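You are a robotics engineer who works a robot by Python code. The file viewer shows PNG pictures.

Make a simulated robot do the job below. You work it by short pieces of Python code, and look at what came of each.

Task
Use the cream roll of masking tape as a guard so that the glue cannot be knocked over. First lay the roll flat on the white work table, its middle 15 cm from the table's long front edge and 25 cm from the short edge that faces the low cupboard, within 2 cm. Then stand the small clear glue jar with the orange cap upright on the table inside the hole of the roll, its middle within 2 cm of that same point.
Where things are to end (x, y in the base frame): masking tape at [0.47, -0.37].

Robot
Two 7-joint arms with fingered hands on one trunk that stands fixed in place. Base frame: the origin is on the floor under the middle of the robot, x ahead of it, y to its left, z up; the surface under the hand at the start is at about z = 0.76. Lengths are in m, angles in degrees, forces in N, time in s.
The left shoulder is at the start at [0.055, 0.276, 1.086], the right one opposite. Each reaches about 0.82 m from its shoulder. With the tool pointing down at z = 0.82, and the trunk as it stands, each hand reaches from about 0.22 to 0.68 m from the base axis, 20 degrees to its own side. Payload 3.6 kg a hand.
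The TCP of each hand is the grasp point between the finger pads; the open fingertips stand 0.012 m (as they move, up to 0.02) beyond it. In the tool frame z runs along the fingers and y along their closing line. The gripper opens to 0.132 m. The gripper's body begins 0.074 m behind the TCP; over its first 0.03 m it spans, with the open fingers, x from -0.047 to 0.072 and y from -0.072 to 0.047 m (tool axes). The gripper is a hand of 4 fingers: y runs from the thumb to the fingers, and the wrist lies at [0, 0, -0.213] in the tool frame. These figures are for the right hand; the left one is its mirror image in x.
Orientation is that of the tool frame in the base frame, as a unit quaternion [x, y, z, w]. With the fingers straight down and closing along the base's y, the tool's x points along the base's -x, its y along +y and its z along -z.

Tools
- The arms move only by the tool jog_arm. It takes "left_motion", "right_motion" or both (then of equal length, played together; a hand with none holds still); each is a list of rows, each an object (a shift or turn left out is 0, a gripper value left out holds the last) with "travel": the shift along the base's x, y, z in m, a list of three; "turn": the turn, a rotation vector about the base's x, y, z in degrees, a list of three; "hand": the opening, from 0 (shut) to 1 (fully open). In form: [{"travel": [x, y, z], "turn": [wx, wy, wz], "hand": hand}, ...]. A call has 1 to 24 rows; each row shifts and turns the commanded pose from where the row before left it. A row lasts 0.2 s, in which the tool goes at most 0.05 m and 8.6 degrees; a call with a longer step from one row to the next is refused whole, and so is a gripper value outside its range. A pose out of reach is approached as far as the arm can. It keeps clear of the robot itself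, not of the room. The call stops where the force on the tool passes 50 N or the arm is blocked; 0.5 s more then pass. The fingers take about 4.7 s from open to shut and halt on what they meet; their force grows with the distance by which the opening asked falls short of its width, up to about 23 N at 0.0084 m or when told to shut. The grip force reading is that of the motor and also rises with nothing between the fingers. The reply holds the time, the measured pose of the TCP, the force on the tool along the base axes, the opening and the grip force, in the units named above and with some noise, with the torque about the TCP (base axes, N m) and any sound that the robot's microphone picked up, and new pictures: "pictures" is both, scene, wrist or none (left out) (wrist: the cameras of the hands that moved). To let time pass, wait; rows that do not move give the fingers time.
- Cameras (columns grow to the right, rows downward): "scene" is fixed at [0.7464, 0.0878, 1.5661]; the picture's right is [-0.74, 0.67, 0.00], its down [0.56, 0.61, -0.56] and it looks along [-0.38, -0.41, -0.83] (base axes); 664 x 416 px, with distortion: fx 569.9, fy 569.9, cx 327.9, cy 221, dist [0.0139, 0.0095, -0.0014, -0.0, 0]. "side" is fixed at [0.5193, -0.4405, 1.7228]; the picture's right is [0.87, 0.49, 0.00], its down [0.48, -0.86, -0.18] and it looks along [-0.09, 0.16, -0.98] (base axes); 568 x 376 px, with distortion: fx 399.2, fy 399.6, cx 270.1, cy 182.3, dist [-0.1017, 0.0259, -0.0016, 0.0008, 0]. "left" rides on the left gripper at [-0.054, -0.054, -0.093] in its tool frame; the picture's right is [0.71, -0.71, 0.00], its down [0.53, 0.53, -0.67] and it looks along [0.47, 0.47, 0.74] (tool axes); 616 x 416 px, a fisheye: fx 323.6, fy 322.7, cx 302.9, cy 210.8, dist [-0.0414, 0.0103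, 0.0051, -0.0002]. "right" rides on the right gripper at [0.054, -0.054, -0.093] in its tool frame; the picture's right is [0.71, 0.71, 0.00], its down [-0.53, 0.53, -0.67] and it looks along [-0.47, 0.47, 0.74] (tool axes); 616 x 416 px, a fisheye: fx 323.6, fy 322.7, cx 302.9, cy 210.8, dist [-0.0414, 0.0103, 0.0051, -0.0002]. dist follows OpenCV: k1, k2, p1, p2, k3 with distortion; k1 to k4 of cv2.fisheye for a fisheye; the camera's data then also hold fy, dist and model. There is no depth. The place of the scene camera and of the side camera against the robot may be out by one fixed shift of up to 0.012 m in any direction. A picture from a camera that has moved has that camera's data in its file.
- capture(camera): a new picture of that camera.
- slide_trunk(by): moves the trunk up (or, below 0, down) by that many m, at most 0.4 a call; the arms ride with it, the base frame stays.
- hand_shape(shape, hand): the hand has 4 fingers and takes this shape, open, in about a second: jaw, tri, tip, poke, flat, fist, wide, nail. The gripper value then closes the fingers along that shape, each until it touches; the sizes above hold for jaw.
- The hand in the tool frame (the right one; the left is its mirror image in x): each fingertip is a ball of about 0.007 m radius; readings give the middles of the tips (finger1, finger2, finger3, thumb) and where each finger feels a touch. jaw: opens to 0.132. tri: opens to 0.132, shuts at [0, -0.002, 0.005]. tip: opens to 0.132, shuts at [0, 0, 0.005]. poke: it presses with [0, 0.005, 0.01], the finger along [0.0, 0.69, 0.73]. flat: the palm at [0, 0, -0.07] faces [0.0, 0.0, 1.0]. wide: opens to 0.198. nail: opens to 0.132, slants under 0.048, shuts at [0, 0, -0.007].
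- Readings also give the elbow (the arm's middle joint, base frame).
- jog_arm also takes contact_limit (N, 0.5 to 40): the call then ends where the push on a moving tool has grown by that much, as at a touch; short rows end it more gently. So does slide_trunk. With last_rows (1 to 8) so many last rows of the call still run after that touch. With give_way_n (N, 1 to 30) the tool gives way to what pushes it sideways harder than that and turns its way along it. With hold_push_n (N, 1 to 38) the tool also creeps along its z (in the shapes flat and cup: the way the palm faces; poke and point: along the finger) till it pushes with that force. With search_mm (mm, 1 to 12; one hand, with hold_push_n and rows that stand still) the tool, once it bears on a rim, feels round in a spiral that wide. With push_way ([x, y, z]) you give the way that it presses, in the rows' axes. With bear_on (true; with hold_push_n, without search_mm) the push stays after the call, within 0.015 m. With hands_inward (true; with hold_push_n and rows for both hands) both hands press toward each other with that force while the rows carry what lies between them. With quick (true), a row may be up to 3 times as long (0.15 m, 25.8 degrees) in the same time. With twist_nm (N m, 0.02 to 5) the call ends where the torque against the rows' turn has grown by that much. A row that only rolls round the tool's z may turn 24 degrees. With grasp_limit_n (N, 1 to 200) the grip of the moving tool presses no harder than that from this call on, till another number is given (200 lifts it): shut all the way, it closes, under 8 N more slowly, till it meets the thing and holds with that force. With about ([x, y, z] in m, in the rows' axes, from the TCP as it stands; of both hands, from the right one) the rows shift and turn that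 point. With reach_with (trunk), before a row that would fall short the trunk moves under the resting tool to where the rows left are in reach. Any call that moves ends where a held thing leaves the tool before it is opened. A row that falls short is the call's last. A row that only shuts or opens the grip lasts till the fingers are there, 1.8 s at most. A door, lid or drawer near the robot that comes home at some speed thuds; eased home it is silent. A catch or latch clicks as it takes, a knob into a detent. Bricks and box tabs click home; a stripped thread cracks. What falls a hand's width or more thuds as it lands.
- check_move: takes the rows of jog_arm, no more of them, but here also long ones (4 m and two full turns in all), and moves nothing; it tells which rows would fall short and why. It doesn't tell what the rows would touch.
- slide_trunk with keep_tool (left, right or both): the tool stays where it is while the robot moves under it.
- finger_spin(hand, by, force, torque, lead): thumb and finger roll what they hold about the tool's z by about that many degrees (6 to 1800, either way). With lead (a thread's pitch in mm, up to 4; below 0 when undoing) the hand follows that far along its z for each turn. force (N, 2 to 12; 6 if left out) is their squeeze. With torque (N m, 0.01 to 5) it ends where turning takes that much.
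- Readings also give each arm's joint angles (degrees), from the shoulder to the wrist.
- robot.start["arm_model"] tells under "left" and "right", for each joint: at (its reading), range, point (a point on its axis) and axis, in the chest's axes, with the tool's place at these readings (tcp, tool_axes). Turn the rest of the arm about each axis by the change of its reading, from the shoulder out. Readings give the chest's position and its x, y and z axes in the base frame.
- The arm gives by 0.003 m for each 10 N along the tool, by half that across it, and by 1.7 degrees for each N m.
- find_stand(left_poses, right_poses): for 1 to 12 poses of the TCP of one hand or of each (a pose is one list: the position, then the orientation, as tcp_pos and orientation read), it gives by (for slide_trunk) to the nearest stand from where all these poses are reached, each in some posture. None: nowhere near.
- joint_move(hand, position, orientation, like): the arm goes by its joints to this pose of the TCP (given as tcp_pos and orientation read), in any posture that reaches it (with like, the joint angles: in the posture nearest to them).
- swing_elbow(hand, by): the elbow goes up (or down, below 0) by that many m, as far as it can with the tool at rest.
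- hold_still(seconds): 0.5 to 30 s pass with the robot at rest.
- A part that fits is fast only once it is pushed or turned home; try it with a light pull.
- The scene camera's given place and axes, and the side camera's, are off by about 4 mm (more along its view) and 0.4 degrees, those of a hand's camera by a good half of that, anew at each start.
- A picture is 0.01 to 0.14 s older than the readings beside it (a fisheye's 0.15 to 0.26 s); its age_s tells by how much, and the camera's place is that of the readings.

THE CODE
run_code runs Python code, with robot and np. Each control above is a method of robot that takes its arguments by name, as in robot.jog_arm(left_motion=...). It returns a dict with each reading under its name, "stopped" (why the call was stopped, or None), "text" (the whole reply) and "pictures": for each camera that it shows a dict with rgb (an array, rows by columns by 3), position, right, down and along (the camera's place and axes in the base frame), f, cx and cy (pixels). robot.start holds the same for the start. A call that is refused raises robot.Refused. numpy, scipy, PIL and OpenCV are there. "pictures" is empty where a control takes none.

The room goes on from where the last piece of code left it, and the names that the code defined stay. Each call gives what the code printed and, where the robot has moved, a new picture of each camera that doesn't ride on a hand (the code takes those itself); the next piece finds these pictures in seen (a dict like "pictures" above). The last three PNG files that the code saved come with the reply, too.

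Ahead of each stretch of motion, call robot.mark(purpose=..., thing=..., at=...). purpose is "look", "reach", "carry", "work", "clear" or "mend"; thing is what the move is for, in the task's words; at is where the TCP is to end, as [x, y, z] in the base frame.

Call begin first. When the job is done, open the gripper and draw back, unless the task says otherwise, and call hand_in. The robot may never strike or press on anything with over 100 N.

Request:
begin()

```text
The code runs in /workdir/runs/start0.
time: 0.0
left_tcp_pos: [0.4184, -0.0099, 0.993]
left_orientation: [0.0, 1.0, 0.0, 0.001]
left_ft_force: [0.6, 0.0, 0.0]
left_wrist_torque: [0.0, 0.01, -0.01]
left_opening: 0.1321
left_gripper_force: 0.1
left_shape: jaw
left_fingertips: [[-0.0733, 0.0009, 0.0045], [-0.0005, 0.0729, 0.0055], [0.0727, -0.0004, 0.0051], [-0.0004, -0.0725, 0.0049]]
left_joint angles: [100.9, 24.1, -61.1, 86.5, -82.1, 102.9, -5.1]
left_elbow: [0.3632, 0.2666, 1.1385]
right_tcp_pos: [0.395, -0.4551, 0.9928]
right_orientation: [0.0, 1.0, 0.0, -0.001]
right_ft_force: [0.2, 0.5, 0.7]
right_wrist_torque: [0.02, 0.01, -0.03]
right_opening: 0.1317
right_gripper_force: 0.1
right_shape: jaw
right_fingertips: [[0.0714, 0.0005, 0.0044], [-0.0006, 0.0712, 0.0046], [-0.072, 0.0, 0.006], [0.0, -0.073, 0.0052]]
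right_joint angles: [49.9, 88.8, -21.3, 105.7, 100.3, -110.1, -57.5]
right_elbow: [0.1536, -0.5752, 1.1027]
trunk travel left (down, up): [-0.342, 0.334]
chest position: [0.015, 0.0, 1.0656]
chest axes: [[0.9977, 0.0, -0.0682], [0.0, 1.0, 0.0001], [0.0682, -0.0001, 0.9977]]
at 0 s; pictures: scene, side
```

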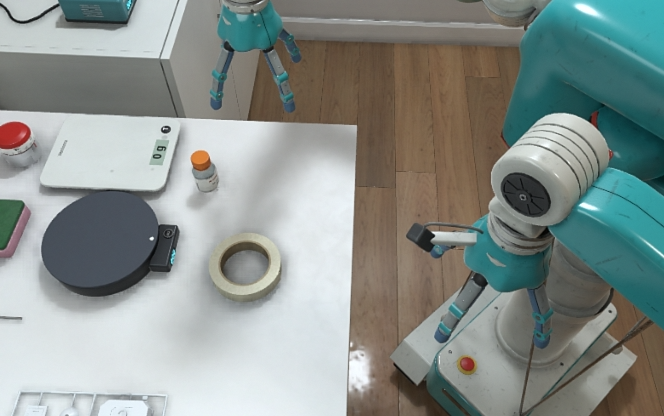

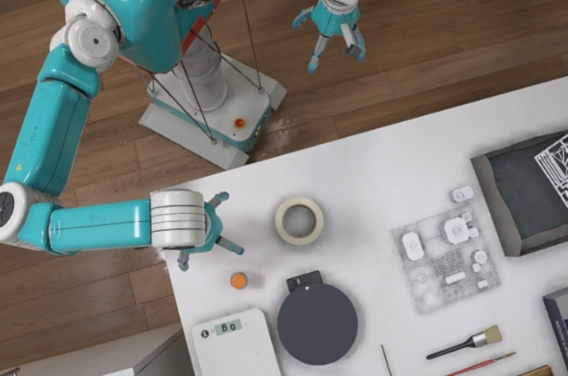

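```python
import cv2, numpy as np
from PIL import Image
print(robot.start.keys())
for k,p in robot.start['pictures'].items():
    print(k,{a:b for a,b in p.items() if a!='rgb'})
print(robot.start['arm_model'])
pics={}
for c in ['scene','side','right']:
    r=robot.capture(camera=c)
    p=r['pictures'][c]; pics[c]=p
    print(c,{a:b for a,b in p.items() if a!='rgb'})
    Image.fromarray(p['rgb']).resize((p['rgb'].shape[1]*2,p['rgb'].shape[0]*2),Image.LANCZOS).save(c+'.png')
```

```text
dict_keys(['stopped', 'text', 'time', 'left_tcp_pos', 'left_orientation', 'left_ft_force', 'left_wrist_torque', 'left_opening', 'left_gripper_force', 'left_shape', 'left_fingertips', 'left_joint angles', 'left_elbow', 'right_tcp_pos', 'right_orientation', 'right_ft_force', 'right_wrist_torque', 'right_opening', 'right_gripper_force', 'right_shape', 'right_fingertips', 'right_joint angles', 'right_elbow', 'trunk travel left (down, up)', 'chest position', 'chest axes', 'pictures', 'arm_model'])
scene {'position': array([0.7464, 0.0878, 1.5661]), 'right': array([-0.7404,  0.6721,  0.    ]), 'down': array([ 0.5569,  0.6135, -0.5599]), 'along': array([-0.3763, -0.4146, -0.8286]), 'f': 569.9, 'cx': 327.9, 'cy': 221.0, 'fy': 569.9, 'dist': array([ 0.0139,  0.0095, -0.0014, -0.    ,  0.    ]), 'model': 'radial', 'age_s': 0.028}
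right {'position': array([ 0.3421, -0.5068,  1.0847]), 'right': array([-0.7076,  0.7066,  0.    ]), 'down': array([0.5256, 0.5262, 0.6684]), 'along': array([ 0.4723,  0.473 , -0.7438]), 'f': 323.6, 'cx': 302.9, 'cy': 210.8, 'fy': 322.7, 'dist': array([-0.0414,  0.0103,  0.0051, -0.0002]), 'model': 'fisheye', 'age_s': 0.165}
left {'position': array([ 0.4711, -0.065 ,  1.0859]), 'right': array([-0.7081, -0.7061, -0.0016]), 'down': array([-0.5257,  0.5256,  0.6689]), 'along': array([-0.4714,  0.4745, -0.7434]), 'f': 323.6, 'cx': 302.9, 'cy': 210.8, 'fy': 322.7, 'dist': array([-0.0414,  0.0103,  0.0051, -0.0002]), 'model': 'fisheye', 'age_s': 0.236}
side {'position': array([ 0.5193, -0.4405,  1.7228]), 'right': array([0.8732, 0.4874, 0.    ]), 'down': array([ 0.4793, -0.8586, -0.182 ]), 'along': array([-0.0887,  0.1589, -0.9833]), 'f': 399.2, 'cx': 270.1, 'cy': 182.3, 'fy': 399.6, 'dist': array([-0.1017,  0.0259, -0.0016,  0.0008,  0.    ]), 'model': 'radial', 'age_s': 0.028}
{'left': {'at': [100.89, 24.14, -61.09, 86.53, -82.05, 102.9, -5.13], 'range': [[-66.0, 170.0], [-23.0, 147.0], [-147.0, 147.0], [2.0, 144.0], [-164.0, 164.0], [-115.0, 115.0], [-172.0, 172.0]], 'point': [[0.0189, 0.2146, 0.0014], [0.0387, 0.2756, 0.0243], [0.1299, 0.2812, 0.0445], [0.3431, 0.2659, 0.0979], [0.378, 0.1799, 0.1248], [0.3921, -0.0102, 0.1696], [0.3958, -0.0102, 0.1147]], 'axis': [[0.0003, -0.9554, -0.2955], [-0.1897, -0.2901, 0.938], [-0.9746, -0.0602, -0.2157], [0.2236, -0.2077, -0.9523], [-0.0716, 0.9709, -0.2285], [0.9936, 0.0894, 0.0686], [-0.0689, -0.0002, 0.9976]], 'slides': [False, False, False, False, False, False, False], 'tcp': [0.4067, -0.0102, -0.0428], 'tool_axes': [[-0.9976, 0.0001, -0.0689], [0.0001, 1.0, 0.0002], [0.0689, 0.0002, -0.9976]]}, 'right': {'at': [49.88, 88.81,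 -21.3, 105.66, 100.33, -110.07, -57.48], 'range': [[-66.0, 170.0], [-23.0, 147.0], [-147.0, 147.0], [2.0, 144.0], [-164.0, 164.0], [-115.0, 115.0], [-172.0, 172.0]], 'point': [[0.0189, -0.2145, 0.0015], [0.0343, -0.2804, 0.0083], [0.0569, -0.3709, 0.0164], [0.1347, -0.5746, 0.048], [0.2189, -0.5531, 0.0904], [0.369, -0.4541, 0.1679], [0.3727, -0.4541, 0.113]], 'axis': [[-0.0003, -0.9553, 0.2956], [-0.6437, -0.226, -0.7311], [0.241, -0.9667, 0.0867], [-0.4429, -0.0301, 0.8961], [0.7665, 0.5058, 0.3958], [0.5371, -0.8427, 0.037], [0.0679, -0.0005, -0.9977]], 'slides': [False, False, False, False, False, False, False], 'tcp': [0.3834, -0.4542, -0.0445], 'tool_axes': [[-0.9977, -0.0008, -0.0679], [-0.0008, 1.0, -0.0006], [0.0679, -0.0005, -0.9977]]}}
scene {'position': array([0.7464, 0.0878, 1.5661]), 'right': array([-0.7404,  0.6721,  0.    ]), 'down': array([ 0.5569,  0.6135, -0.5599]), 'along': array([-0.3763, -0.4146, -0.8286]), 'f': 569.9, 'cx': 327.9, 'cy': 221.0, 'fy': 569.9, 'dist': array([ 0.0139,  0.0095, -0.0014, -0.    ,  0.    ]), 'model': 'radial', 'age_s': 0.028}
side {'position': array([ 0.5193, -0.4405,  1.7228]), 'right': array([0.8732, 0.4874, 0.    ]), 'down': array([ 0.4793, -0.8586, -0.182 ]), 'along': array([-0.0887,  0.1589, -0.9833]), 'f': 399.2, 'cx': 270.1, 'cy': 182.3, 'fy': 399.6, 'dist': array([-0.1017,  0.0259, -0.0016,  0.0008,  0.    ]), 'model': 'radial', 'age_s': 0.028}
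right {'position': array([ 0.3421, -0.5068,  1.0847]), 'right': array([-0.7076,  0.7066,  0.    ]), 'down': array([0.5256, 0.5262, 0.6684]), 'along': array([ 0.4723,  0.473 , -0.7438]), 'f': 323.6, 'cx': 302.9, 'cy': 210.8, 'fy': 322.7, 'dist': array([-0.0414,  0.0103,  0.0051, -0.0002]), 'model': 'fisheye', 'age_s': 0.165}
at 0 s; pictures: scene.png, side.png, right.png
```

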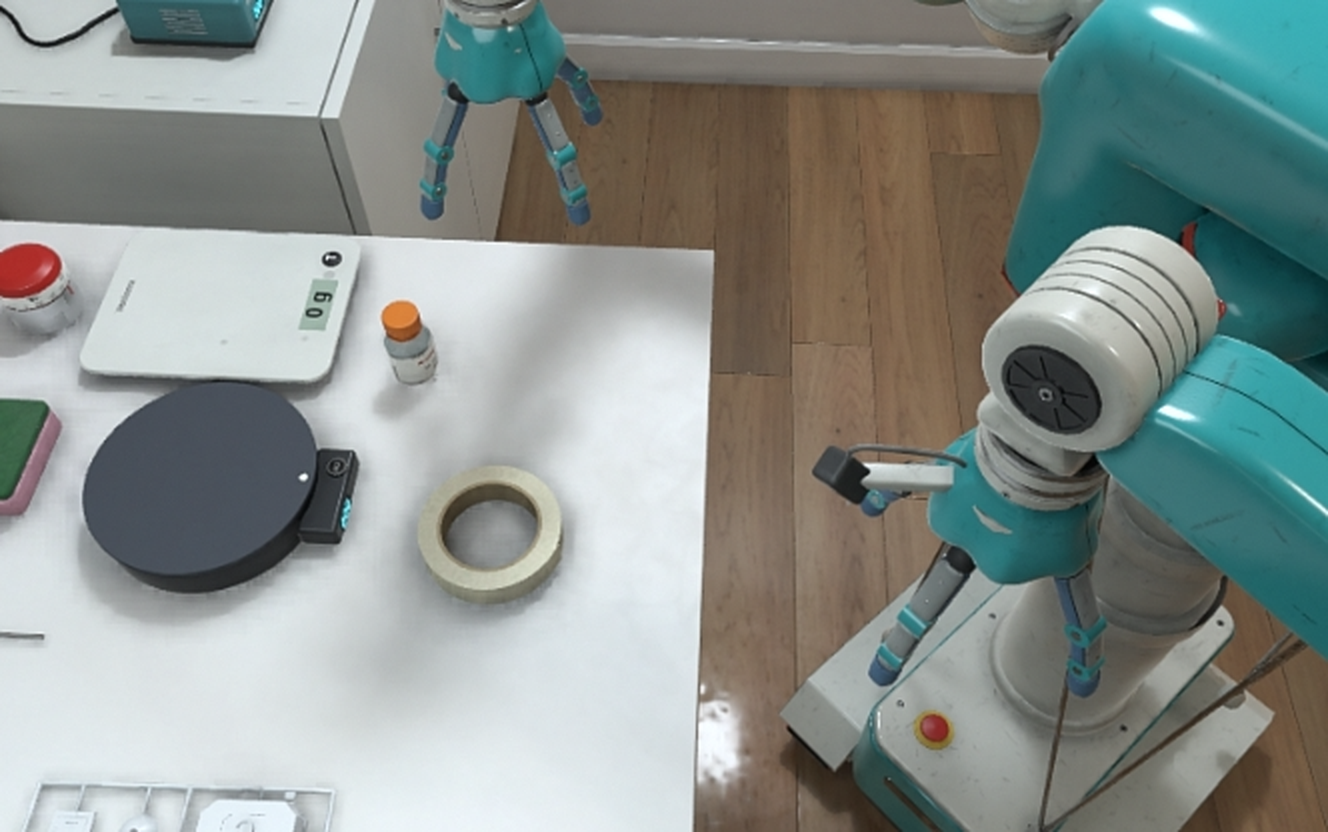

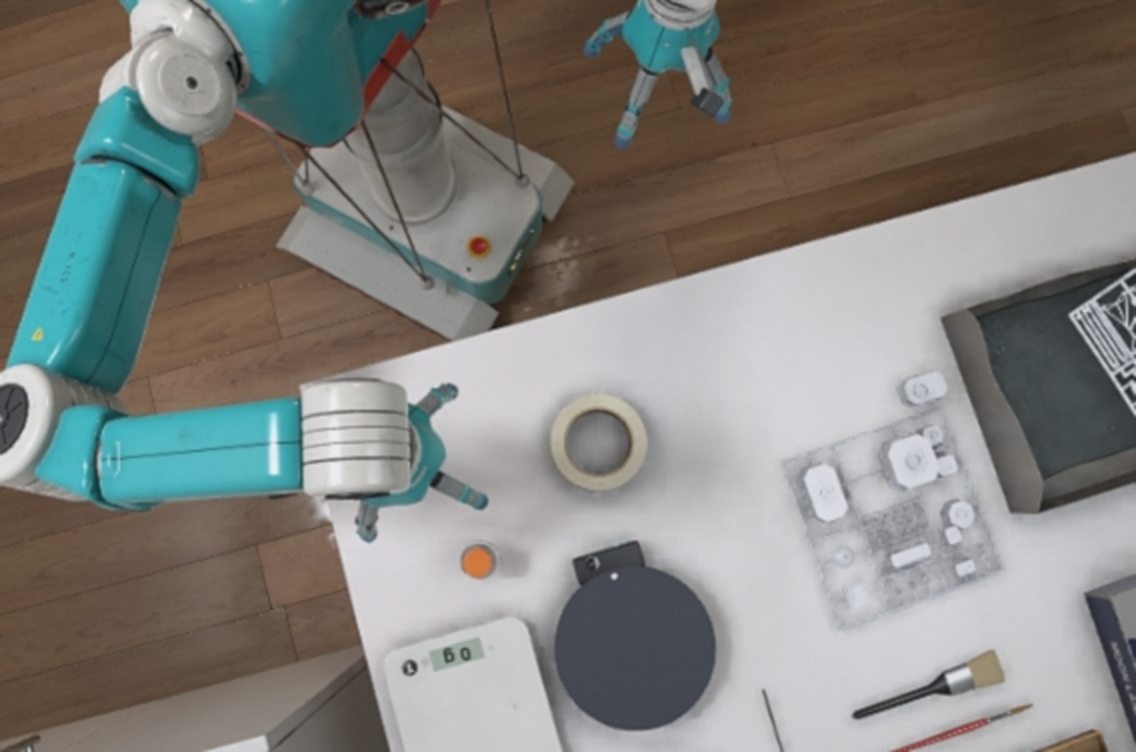

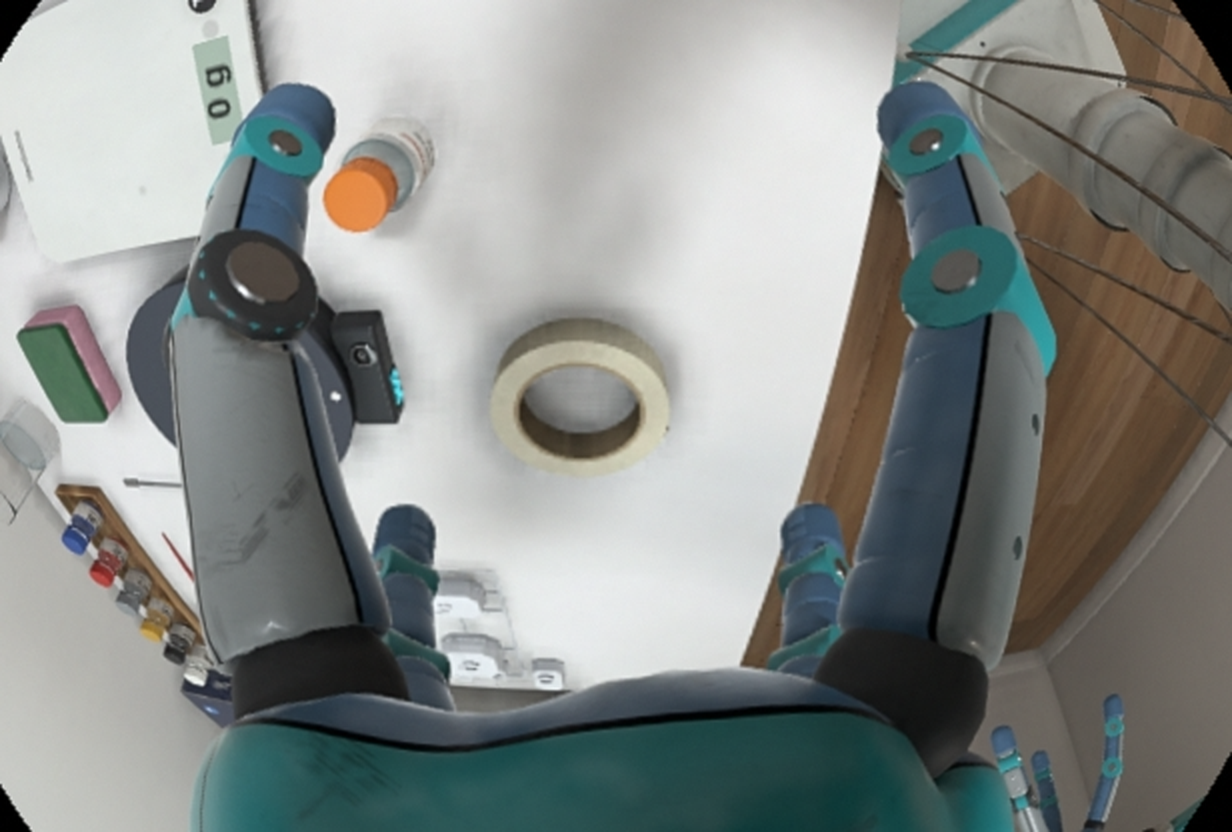

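```python
def KD(p):
    return np.array([[p['f'],0,p['cx']],[0,p.get('fy',p['f']),p['cy']],[0,0,1.]]), np.array(p['dist'],float)
def Rm(p): return np.array([p['right'],p['down'],p['along']],float)
def ray(p,uv):
    K,D=KD(p); pts=np.array(uv,float).reshape(-1,1,2)
    n=cv2.fisheye.undistortPoints(pts,K,D) if p['model']=='fisheye' else cv2.undistortPoints(pts,K,D)
    n=n.reshape(-1,2); d=np.c_[n,np.ones(len(n))]@Rm(p)
    return d/np.linalg.norm(d,axis=1,keepdims=True)
def onz(p,uv,z):
    d=ray(p,uv); o=np.array(p['position']); t=(z-o[2])/d[:,2]
    return o+d*t[:,None]
def proj(p,P):
    K,D=KD(p); P=np.array(P,float).reshape(-1,3)
    c=(P-np.array(p['position']))@Rm(p).T
    if p['model']=='fisheye':
        uv,_=cv2.fisheye.projectPoints(c.reshape(-1,1,3),np.zeros(3),np.zeros(3),K,D)
    else:
        uv,_=cv2.projectPoints(c.reshape(-1,1,3),np.zeros(3),np.zeros(3),K,D)
    return uv.reshape(-1,2)
def tri(obs):
    A=np.zeros((3,3));b=np.zeros(3)
    for p,uv in obs:
        d=ray(p,[uv])[0];M=np.eye(3)-np.outer(d,d);A+=M;b+=M@p['position']
    X=np.linalg.solve(A,b)
    return X,[np.round(proj(p,X)[0]-uv,1) for p,uv in obs]
def crop(p,box,s,name,pts=None):
    im=Image.fromarray(p['rgb']).crop(box).resize(((box[2]-box[0])*s,(box[3]-box[1])*s),Image.BICUBIC)
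    a=np.array(im)
    if pts is not None:
        for uv in pts:
            cv2.circle(a,(int(round((uv[0]-box[0]+.5)*s-.5)),int(round((uv[1]-box[1]+.5)*s-.5))),1,(255,0,0),-1)
    Image.fromarray(a).save(name)
sc,sd,rt=pics['scene'],pics['side'],pics['right']
crop(sc,(170,110,370,310),5,'a.png')
crop(sd,(150,150,350,330),5,'b.png')
crop(rt,(150,45,350,245),5,'c.png')
```

```text
at 0 s; pictures: a.png, b.png, c.png
```

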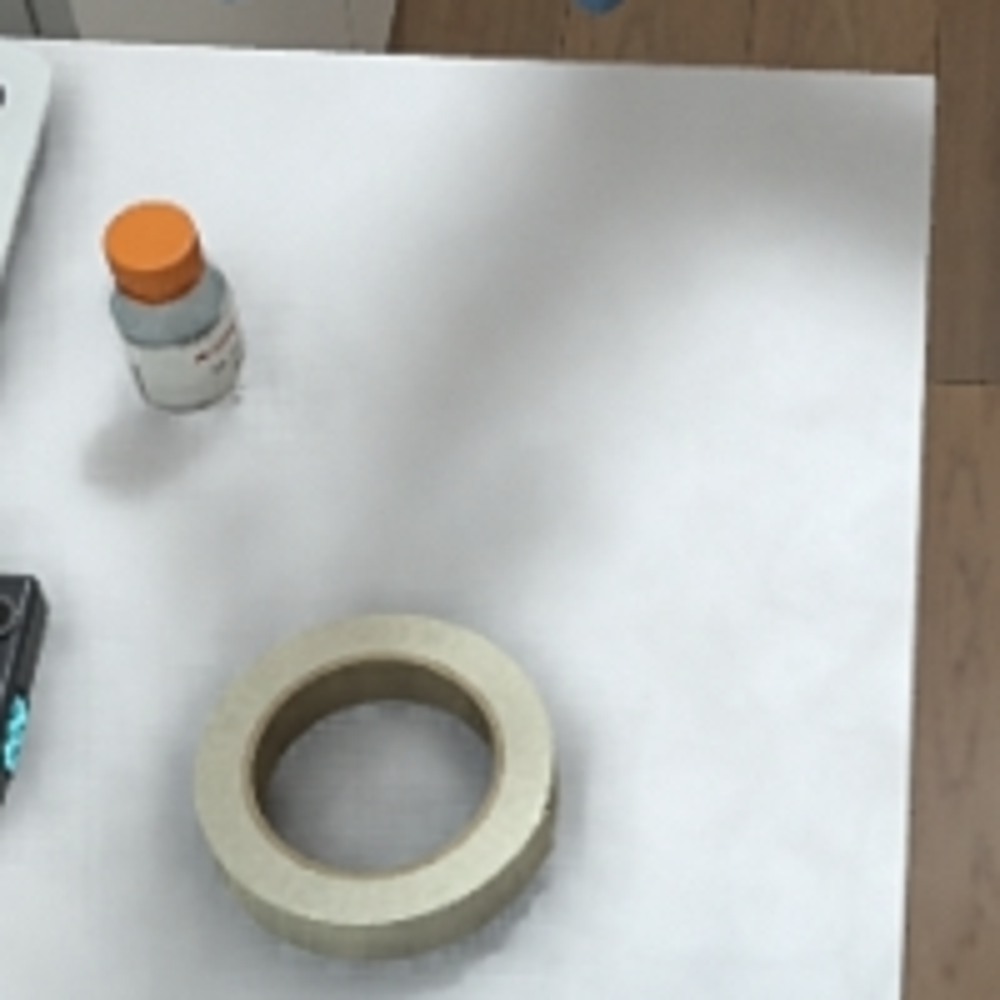

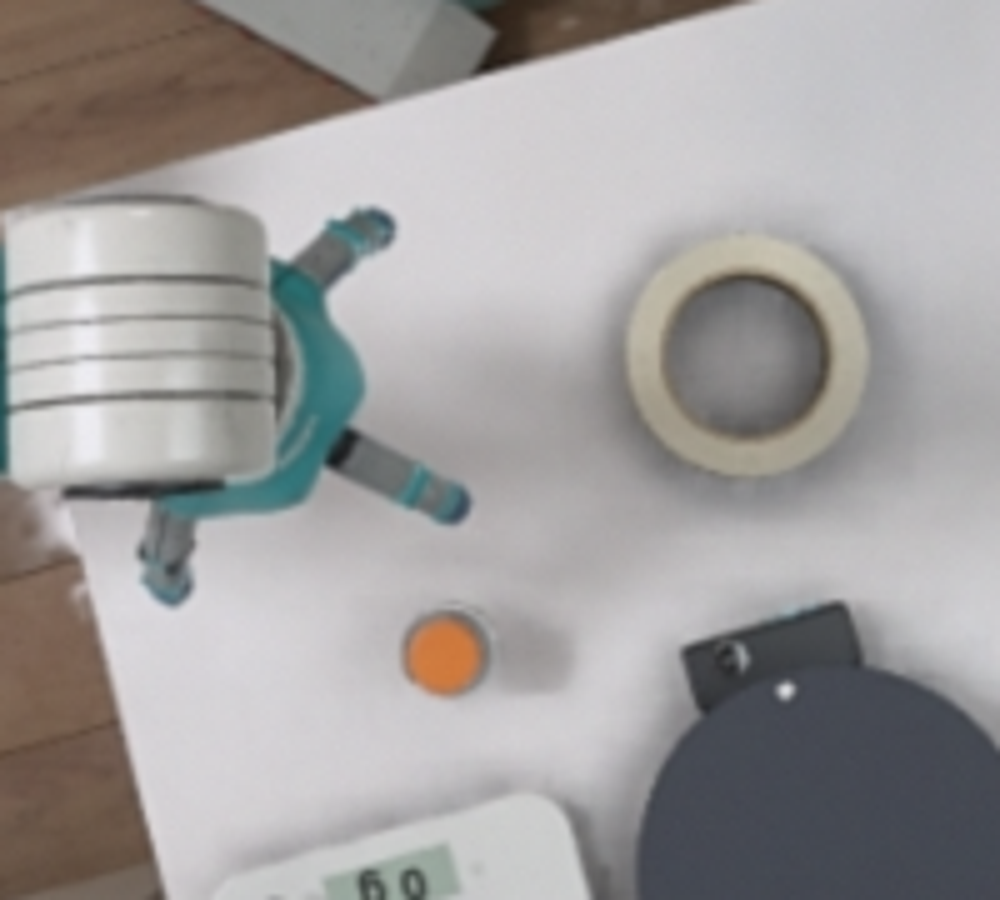

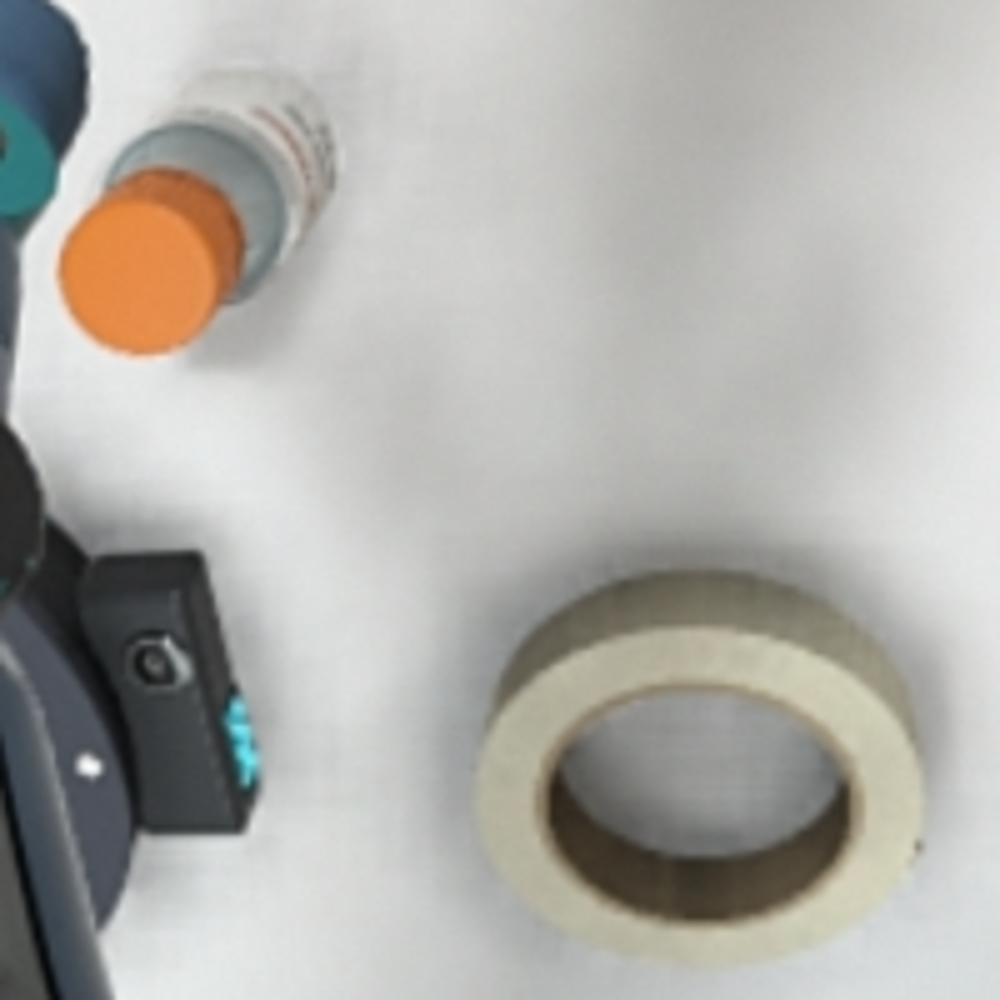

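```python
def uc(box,s,xy): return np.array([box[0]+(xy[0]+.5)/s-.5, box[1]+(xy[1]+.5)/s-.5])
A=lambda x,y:uc((170,110),5,(x,y)); B=lambda x,y:uc((150,150),5,(x,y)); C=lambda x,y:uc((150,45),5,(x,y))
print('cap',tri([(sc,A(151,237)),(sd,B(444,657)),(rt,C(139,276))]))
print('cap sc,sd',tri([(sc,A(151,237)),(sd,B(444,657))]))
print('cap sc,rt',tri([(sc,A(151,237)),(rt,C(139,276))]))
print('cap sd,rt',tri([(sd,B(444,657)),(rt,C(139,276))]))
print('tape',tri([(sc,A(375,767)),(sd,B(747,356)),(rt,C(701,803))]))
print('dot',tri([(sc,np.array([303.5/2-.25,477.5/2-.25])),(sd,B(786,690)),(rt,C(89,766))]))
def circ(P):
    x,y=P[:,0],P[:,1]; s=np.linalg.lstsq(np.c_[2*x,2*y,np.ones(len(x))],x*x+y*y,rcond=None)[0]
    return np.round([s[0],s[1],np.sqrt(s[2]+s[0]**2+s[1]**2)],4)
for z in [.775,.78,.785,.79]:
    print(z,'outer',circ(onz(sc,[A(196,790),A(395,613),A(553,760),A(360,925)],z)),circ(onz(sd,[B(627,356),B(748,234),B(870,356),B(748,477)],z)),circ(onz(rt,[C(477,800),C(700,626),C(922,800),C(700,966)],z)))
    print(z,'inner',circ(onz(sc,[A(251,775),A(385,658),A(498,755),A(365,874)],z)),circ(onz(sd,[B(665,356),B(748,273),B(830,356),B(748,438)],z)),circ(onz(rt,[C(547,808),C(700,687),C(853,808),C(705,923)],z)))
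for z in [.755,.76,.765]:
    cor=onz(sc,[A(935,76)],z)[0]
    fe=onz(sc,[A(935,76),A(901,995),(346.6,415)],z); se=onz(sc,[A(935,76),A(90,41),(0,109.8)],z)
    u=fe[2]-fe[0];u/=np.linalg.norm(u);v=se[2]-se[0];v/=np.linalg.norm(v)
    print(z,cor,u,v,'target',cor+.25*u+.15*v)
    fe=onz(sd,[B(80,193),B(760,2),(567,76.5)],z); se=onz(sd,[B(75,530),B(168,895),(194,375)],z)
    u=fe[2]-fe[0];u/=np.linalg.norm(u);v=se[1]-se[0];v/=np.linalg.norm(v)
    t=np.linalg.solve(np.c_[u[:2],-v[:2]],(se[0]-fe[0])[:2]);cor=fe[0]+t[0]*u
    print(z,cor,u,v,'target',cor+.25*u+.15*v)
from scipy.spatial.transform import Rotation as Ro
st=robot.start
for h in ['left','right']:
    tips=Ro.from_quat(st[h+'_orientation']).apply(st[h+'_fingertips'])+st[h+'_tcp_pos']
    print(h,proj(sc,tips)*2,proj(sd,tips)*2)
print(proj(rt,tips)*2)
```

```text
cap (array([ 0.48588405, -0.5182935 ,  0.83495141]), [array([-0. , -0.3]), array([ 0.9, -1.2]), array([-2.4, -2.1])])
cap sc,sd (array([ 0.48487076, -0.52189352,  0.83007984]), [array([-0.2,  0.1]), array([-0.1, -0.1])])
cap sc,rt (array([ 0.48621805, -0.51592165,  0.83602308]), [array([0.5, 0.2]), array([-1. ,  0.2])])
cap sd,rt (array([ 0.48522204, -0.51830817,  0.83725918]), [array([ 0.6, -1.3]), array([-2.9, -1.6])])
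tape (array([ 0.53988297, -0.33410455,  0.78138845]), [array([ 0.8, -0.7]), array([ 0.7, -0.4]), array([-1.4, -0.8])])
dot (array([ 0.6271267 , -0.45994106,  0.79806637]), [array([ 0.6, -0.3]), array([ 0.7, -0.8]), array([-1.8, -0.9])])
0.775 outer [ 0.5391 -0.3385  0.057 ] [ 0.5394 -0.334   0.0578] [ 0.5463 -0.3268  0.0572]
0.775 inner [ 0.5392 -0.3386  0.0395] [ 0.5391 -0.3345  0.0392] [ 0.5464 -0.3264  0.0396]
0.78 outer [ 0.5404 -0.3358  0.0567] [ 0.5393 -0.3346  0.0575] [ 0.543  -0.3297  0.0563]
0.78 inner [ 0.5405 -0.3359  0.0392] [ 0.539  -0.3351  0.039 ] [ 0.5431 -0.3293  0.039 ]
0.785 outer [ 0.5417 -0.3331  0.0563] [ 0.5392 -0.3351  0.0572] [ 0.5397 -0.3326  0.0554]
0.785 inner [ 0.5418 -0.3332  0.039 ] [ 0.5389 -0.3356  0.0388] [ 0.5398 -0.3322  0.0383]
0.79 outer [ 0.5431 -0.3304  0.056 ] [ 0.5391 -0.3357  0.0569] [ 0.5364 -0.3355  0.0545]
0.79 inner [ 0.5431 -0.3305  0.0387] [ 0.5388 -0.3362  0.0386] [ 0.5365 -0.3351  0.0377]
0.755 [ 0.18580045 -0.44714158  0.755     ] [7.10675329e-01 7.03520132e-01 2.00958713e-16] [ 7.03002654e-01 -7.11187224e-01  1.58605886e-16] target [ 0.46891968 -0.37793963  0.755     ]
0.755 [ 0.18357021 -0.45323748  0.755     ] [0.7042646  0.70993758 0.        ] [ 7.13297651e-01 -7.00861228e-01 -1.25160155e-15] target [ 0.46663101 -0.38088227  0.755     ]
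0.76 [ 0.18925624 -0.44384395  0.76      ] [ 7.10675329e-01  7.03520132e-01 -2.02205201e-16] [ 7.03002654e-01 -7.11187224e-01 -1.59589671e-16] target [ 0.47237547 -0.374642    0.76      ]
0.76 [ 0.18530471 -0.45317168  0.76      ] [ 7.04264602e-01  7.09937582e-01 -9.96479660e-17] [ 0.71329765 -0.70086123  0.        ] target [ 0.46836551 -0.38081647  0.76      ]
0.765 [ 0.19271204 -0.44054632  0.765     ] [0.71067533 0.70352013 0.        ] [ 0.70300265 -0.71118722  0.        ] target [ 0.47583127 -0.37134437  0.765     ]
0.765 [ 0.18703921 -0.45310587  0.765     ] [0.7042646  0.70993758 0.        ] [ 0.71329765 -0.70086123  0.        ] target [ 0.47010001 -0.38075066  0.765     ]
left [[ 885.05790666  668.49065768]
 [1076.62021518  677.21368465]
 [1048.59223504  510.72794318]
 [ 873.01056653  504.2567408 ]] [[725.23647045 115.78178626]
 [692.44234414  29.78845081]
 [596.99265623  53.03334293]
 [627.46306879 141.28474553]]
right [[587.60837326 117.65413339]
 [574.72827558 213.83279727]
 [433.17383456 210.46023007]
 [453.13170139 112.7589437 ]] [[349.02914808 420.44171635]
 [453.8314184  392.32407781]
 [482.40736988 497.67582089]
 [374.17145298 528.75363775]]
[[914.83986758 134.68755375]
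 [800.78157092 533.85303171]
 [401.56237755 528.90880096]
 [284.60950115 126.7210056 ]]
at 0 s; pictures: none, as the robot has not moved
```

```python
print('box',onz(sd,[B(682,650),B(845,602),B(860,665)],0.785))
print('scale',onz(sd,[B(520,795),B(560,810),B(230,880)],0.78))
def rows_through(pts,step=0.035,hand=None,turn=None,n=None):
    pts=np.array(pts,float)
    t=np.linspace(0,1,200)[:,None]
    from math import comb
    k=len(pts)-1
    cur=sum(comb(k,i)*(1-t)**(k-i)*t**i*pts[i] for i in range(k+1))
    s=np.r_[0,np.cumsum(np.linalg.norm(np.diff(cur,axis=0),axis=1))]
    if n is None: n=max(2,int(np.ceil(s[-1]*1.35/step)))
    u=np.linspace(0,1,n+1); e=0.3*u+0.7*(3*u**2-2*u**3)
    P=np.array([np.interp(e*s[-1],s,cur[:,i]) for i in range(3)]).T
    rows=[]
    for i in range(n):
        r={'travel':[float(x) for x in P[i+1]-P[i]]}
        if hand is not None: r['hand']=float(hand)
        if turn is not None: r['turn']=[float(x*(e[i+1]-e[i])) for x in turn]
        rows.append(r)
    return rows
p0=np.array(st['right_tcp_pos'])
W=[p0,[.54,-.333,.85],[.54,-.333,.781],[.54,-.333,.80],[.471,-.373,.80],[.471,-.373,.781],[.471,-.373,.88],[.486,-.517,.88],[.486,-.517,.81],[.486,-.517,.87],[.471,-.373,.87],[.471,-.373,.81],[.471,-.373,.95]]
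W=np.array(W)
r=robot.check_move(right_motion=[{'travel':list(map(float,d))} for d in np.diff(W,axis=0)])
print(r['text'])
```

```text
box [[ 0.57754456 -0.46985688  0.785     ]
 [ 0.63295993 -0.41423328  0.785     ]
 [ 0.65258071 -0.43613771  0.785     ]]
scale [[ 0.54467873 -0.56375948  0.78      ]
 [ 0.56398068 -0.56065533  0.78      ]
 [ 0.44781127 -0.66283645  0.78      ]]
every row is in reach
right fingertips at the last pose, as now bent (base frame): [[0.399, -0.372, 0.946], [0.471, -0.3, 0.946], [0.543, -0.372, 0.946], [0.471, -0.445, 0.946]]
at 0 s; pictures: scene, side
```

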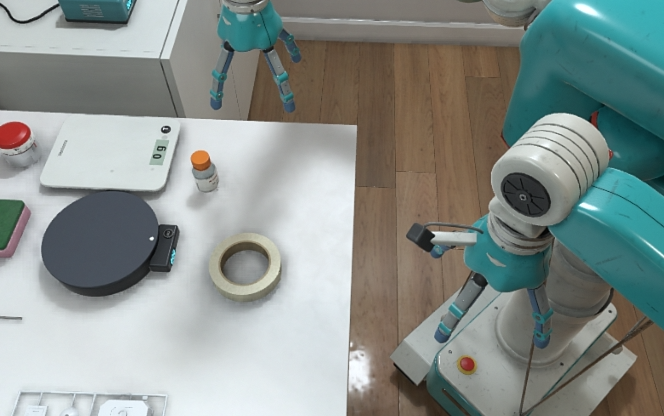

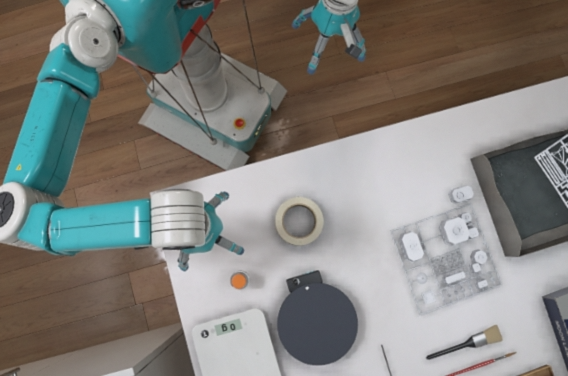

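```python
def show(r):
    print({k:(np.round(v,4).tolist() if isinstance(v,(np.ndarray,float)) else v) for k,v in r.items() if k not in('pictures','text') and not k.startswith('left') and not k.startswith('chest')})
robot.mark(purpose='reach',thing='cream roll of masking tape',at=[.540,-.333,.781])
cmd=np.array([.540,-.333,.83])
r=robot.jog_arm(right_motion=rows_through([p0,[.540,-.333,.94],cmd],step=.04))
show(r)
w1=robot.capture(camera='right')['pictures']['right']
Image.fromarray(w1['rgb']).resize((1232,832),Image.LANCZOS).save('w.png')
```

```text
{'stopped': None, 'time': 3.2, 'right_tcp_pos': [0.5409, -0.331, 0.8296], 'right_orientation': [0.0, 1.0, 0.0, -0.001], 'right_ft_force': [0.1, -0.7, 0.3], 'right_wrist_torque': [-0.02, 0.0, -0.01], 'right_opening': 0.1317, 'right_gripper_force': 0.2, 'right_shape': 'jaw', 'right_fingertips': [[0.0714, 0.0005, 0.0044], [-0.0006, 0.0712, 0.0046], [-0.072, 0.0, 0.006], [0.0, -0.073, 0.0052]], 'right_joint angles': [66.0, 56.9, -53.2, 82.3, 80.3, -94.2, -53.9], 'right_elbow': [0.2911, -0.4758, 1.0318], "right joints allow a turn about the tool's z of": [230.0, -110.0], 'trunk travel left (down, up)': [-0.342, 0.334]}
at 3 s; pictures: scene, side, w.png
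```

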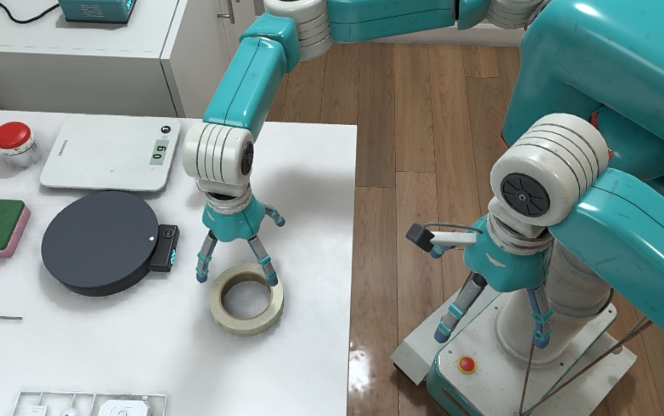

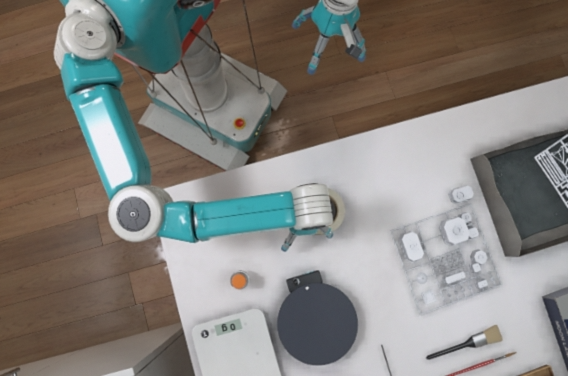

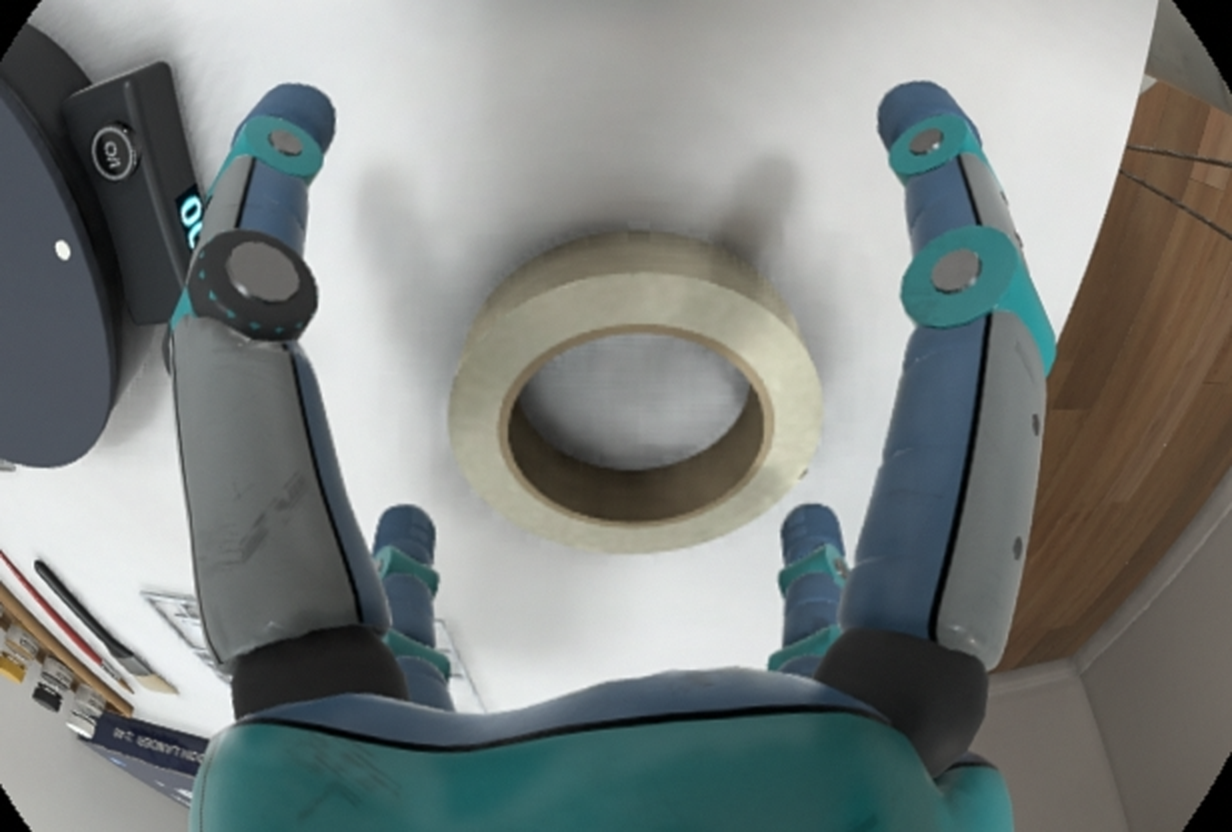

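```python
s1=seen['scene']
s2=robot.capture(camera='scene')['pictures']['scene']
w2=robot.capture(camera='right')['pictures']['right']
print({a:b for a,b in w2.items() if a!='rgb'})
H=lambda x,y:uc((0,0),2,(x,y))
for z in [.78,.784,.788]:
    print(z,circ(onz(w1,[H(449,420),H(636,273),H(822,410),H(640,553)],z)),circ(onz(w1,[H(509,428),H(636,333),H(764,420),H(638,521)],z)))
crop(s2,(170,200,330,360),6,'a.png')
crop(w2,(210,100,430,290),5,'c.png')
print(np.abs(w1['rgb'].astype(float)-w2['rgb']).mean(),np.abs(s1['rgb'].astype(float)-s2['rgb'])[260:340,200:290].mean())
d=np.abs(s2['rgb'].astype(float)-sc['rgb']).mean(2)
Image.fromarray(np.clip(d*4,0,255).astype(np.uint8)).resize((1328,832)).save('d.png')
```

```text
{'position': array([ 0.4883, -0.3861,  0.9229]), 'right': array([-7.066e-01,  7.076e-01,  4.000e-04]), 'down': array([0.5282, 0.5271, 0.6658]), 'along': array([ 0.471 ,  0.4705, -0.7461]), 'f': 323.6, 'cx': 302.9, 'cy': 210.8, 'fy': 322.7, 'dist': array([-0.0414,  0.0103,  0.0051, -0.0002]), 'model': 'fisheye', 'age_s': 0.167}
0.78 [ 0.5771 -0.2841  0.0575] [ 0.5769 -0.2843  0.039 ]
0.784 [ 0.5747 -0.2869  0.0559] [ 0.5744 -0.2871  0.0379]
0.788 [ 0.5722 -0.2898  0.0543] [ 0.572  -0.29    0.0368]
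7.310637279387279 0.8014814814814815
at 3 s; pictures: a.png, c.png, d.png
```

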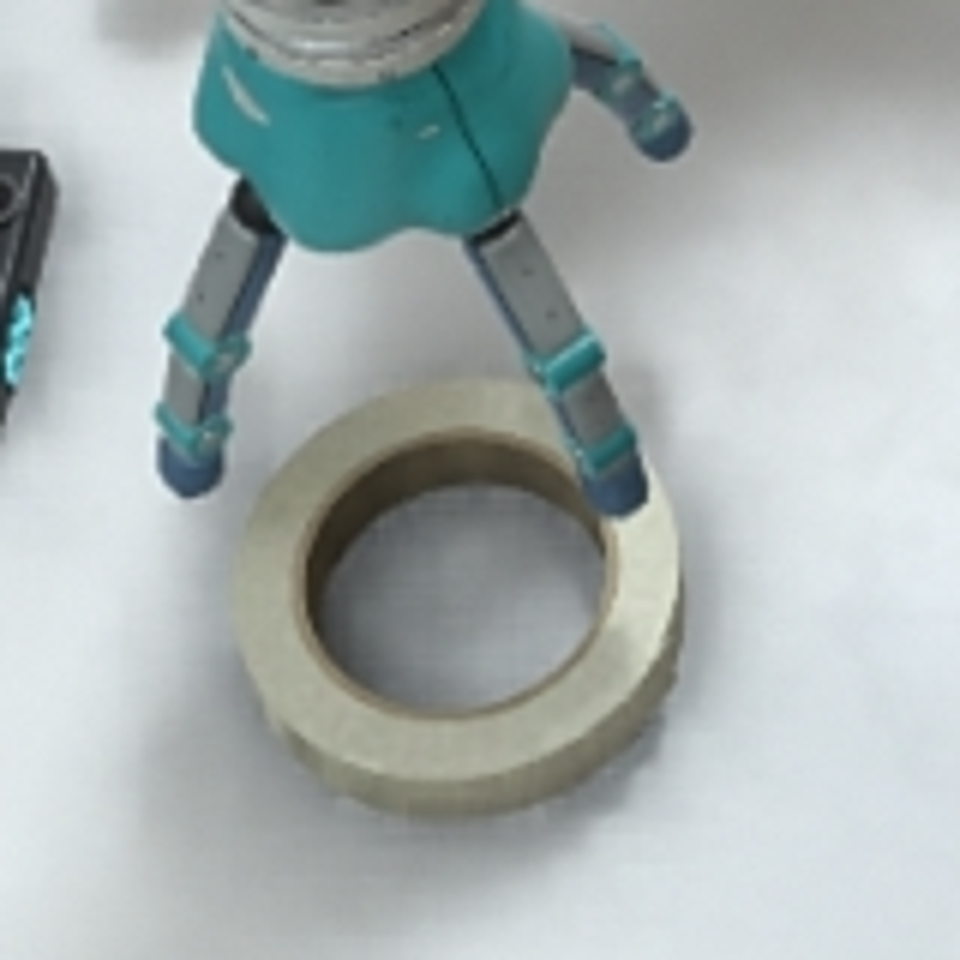

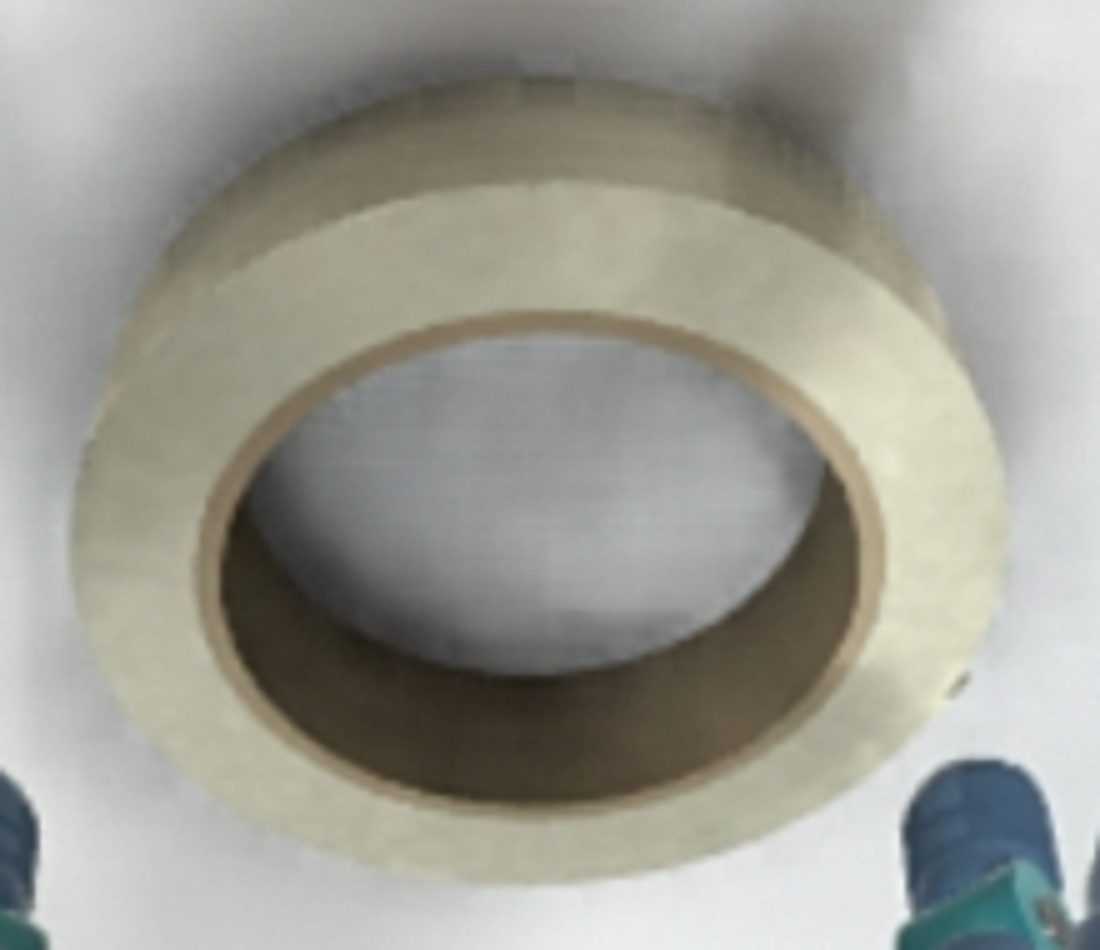

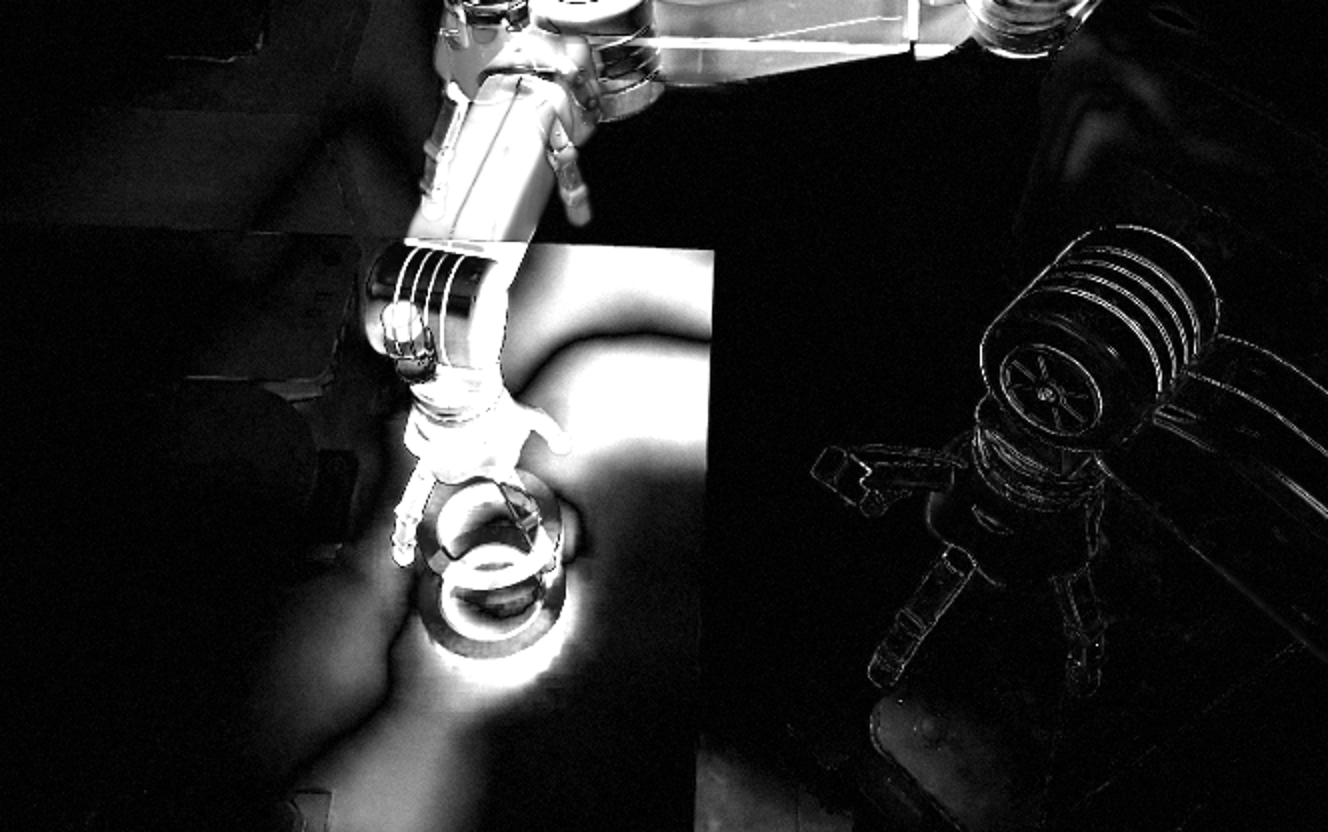

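```python
C2=lambda x,y:uc((210,100),5,(x,y)); A2=lambda x,y:uc((170,200),6,(x,y))
for z in [.78,.784,.788]:
    print(z,circ(onz(w2,[C2(70,545),C2(545,181),C2(1008,540),C2(530,884)],z)),circ(onz(w2,[C2(220,575),C2(545,333),C2(860,555),C2(540,803)],z)),
      circ(onz(s2,[A2(233,590),A2(480,378),A2(679,570),A2(445,780)],z)),circ(onz(s2,[A2(305,590),A2(470,437),A2(606,570),A2(450,716)],z)))
for z in [.755,.76,.765]:
    print(z,onz(w2,[C2(545,76),C2(540,676)],z))
print(onz(w2,[C2(545,181),C2(540,803)],.784))
print('dot',tri([(rt,C(89,766)),(w1,H(62.5,250))]))
r=robot.capture(camera='right');show(r);w3=r['pictures']['right']
print(np.abs(w3['rgb'].astype(float)-w2['rgb']).mean(),w1['rgb'].mean(),w2['rgb'].mean(),w3['rgb'].mean())
print(w1['position'],w2['position'],w3['position'])
tips=Ro.from_quat(r['right_orientation']).apply(r['right_fingertips'])+r['right_tcp_pos']
print(proj(s2,tips),A2(662,130),A2(616,483),A2(190,463))
crop(w3,(210,100,430,290),5,'c.png')
```

```text
0.78 [ 0.5771 -0.2842  0.0577] [ 0.5771 -0.2845  0.039 ] [ 0.5742 -0.289   0.0567] [ 0.5746 -0.2889  0.0389]
0.784 [ 0.5746 -0.287   0.0561] [ 0.5746 -0.2873  0.0379] [ 0.5751 -0.2871  0.0565] [ 0.5755 -0.287   0.0387]
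0.788 [ 0.5721 -0.2899  0.0545] [ 0.5721 -0.2902  0.0368] [ 0.576  -0.2852  0.0562] [ 0.5764 -0.285   0.0385]
0.755 [[ 0.53645197 -0.32543525  0.755     ]
 [ 0.60359017 -0.25541786  0.755     ]]
0.76 [[ 0.53501802 -0.32724182  0.76      ]
 [ 0.60015687 -0.25930953  0.76      ]]
0.765 [[ 0.53358407 -0.32904839  0.765     ]
 [ 0.59672357 -0.26320119  0.765     ]]
[[ 0.53600735 -0.32766061  0.784     ]
 [ 0.60064942 -0.25988742  0.784     ]]
dot (array([ 0.62483559, -0.45775687,  0.80052231]), [array([-0.1,  0.3]), array([ 0.3, -0.6])])
{'stopped': None, 'taken': ''}
7.396634615384615 128.99187921453546 136.2986115447053 128.9058350503663
[ 0.4883 -0.3861  0.9229] [ 0.4883 -0.3861  0.9229] [ 0.4883 -0.3861  0.9229]
Traceback (most recent call last):
  File "code7", line 13, in <module>
    tips=Ro.from_quat(r['right_orientation']).apply(r['right_fingertips'])+r['right_tcp_pos']
                      ~^^^^^^^^^^^^^^^^^^^^^
KeyError: 'right_orientation'
at 3 s; pictures: none, as the robot has not moved
```

```python
robot.mark(purpose='reach',thing='cream roll of masking tape',at=[.5747,-.287,.781])
pc=np.array([0.5409,-0.331,0.8296])
r=robot.jog_arm(right_motion=rows_through([pc,[.5747,-.287,.828],[.5747,-.287,.807]],n=4))
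show(r); last=r
w4=robot.capture(camera='right')['pictures']['right']
def ring(c,rad,z,n=60):
    a=np.linspace(0,2*np.pi,n,endpoint=False); return np.c_[c[0]+rad*np.cos(a),c[1]+rad*np.sin(a),np.full(n,z)]
crop(w4,(0,0,616,416),2,'w.png',np.r_[proj(w4,ring((.5747,-.287),.056,.784)),proj(w4,ring((.5747,-.287),.038,.784))])
```

```text
{'stopped': None, 'time': 4.4, 'right_tcp_pos': [0.5741, -0.288, 0.8086], 'right_orientation': [0.0, 1.0, 0.0, -0.002], 'right_ft_force': [-0.2, 0.4, -0.6], 'right_wrist_torque': [0.03, -0.02, 0.01], 'right_opening': 0.1317, 'right_gripper_force': 0.1, 'right_shape': 'jaw', 'right_fingertips': [[0.0714, 0.0005, 0.0044], [-0.0006, 0.0712, 0.0046], [-0.072, 0.0, 0.006], [0.0, -0.073, 0.0052]], 'right_joint angles': [69.5, 46.9, -55.7, 71.2, 76.9, -92.7, -54.9], 'right_elbow': [0.3215, -0.4286, 1.0167], "right joints allow a turn about the tool's z of": [230.0, -110.0], 'trunk travel left (down, up)': [-0.342, 0.334]}
at 4 s; pictures: scene, side, w.png
```

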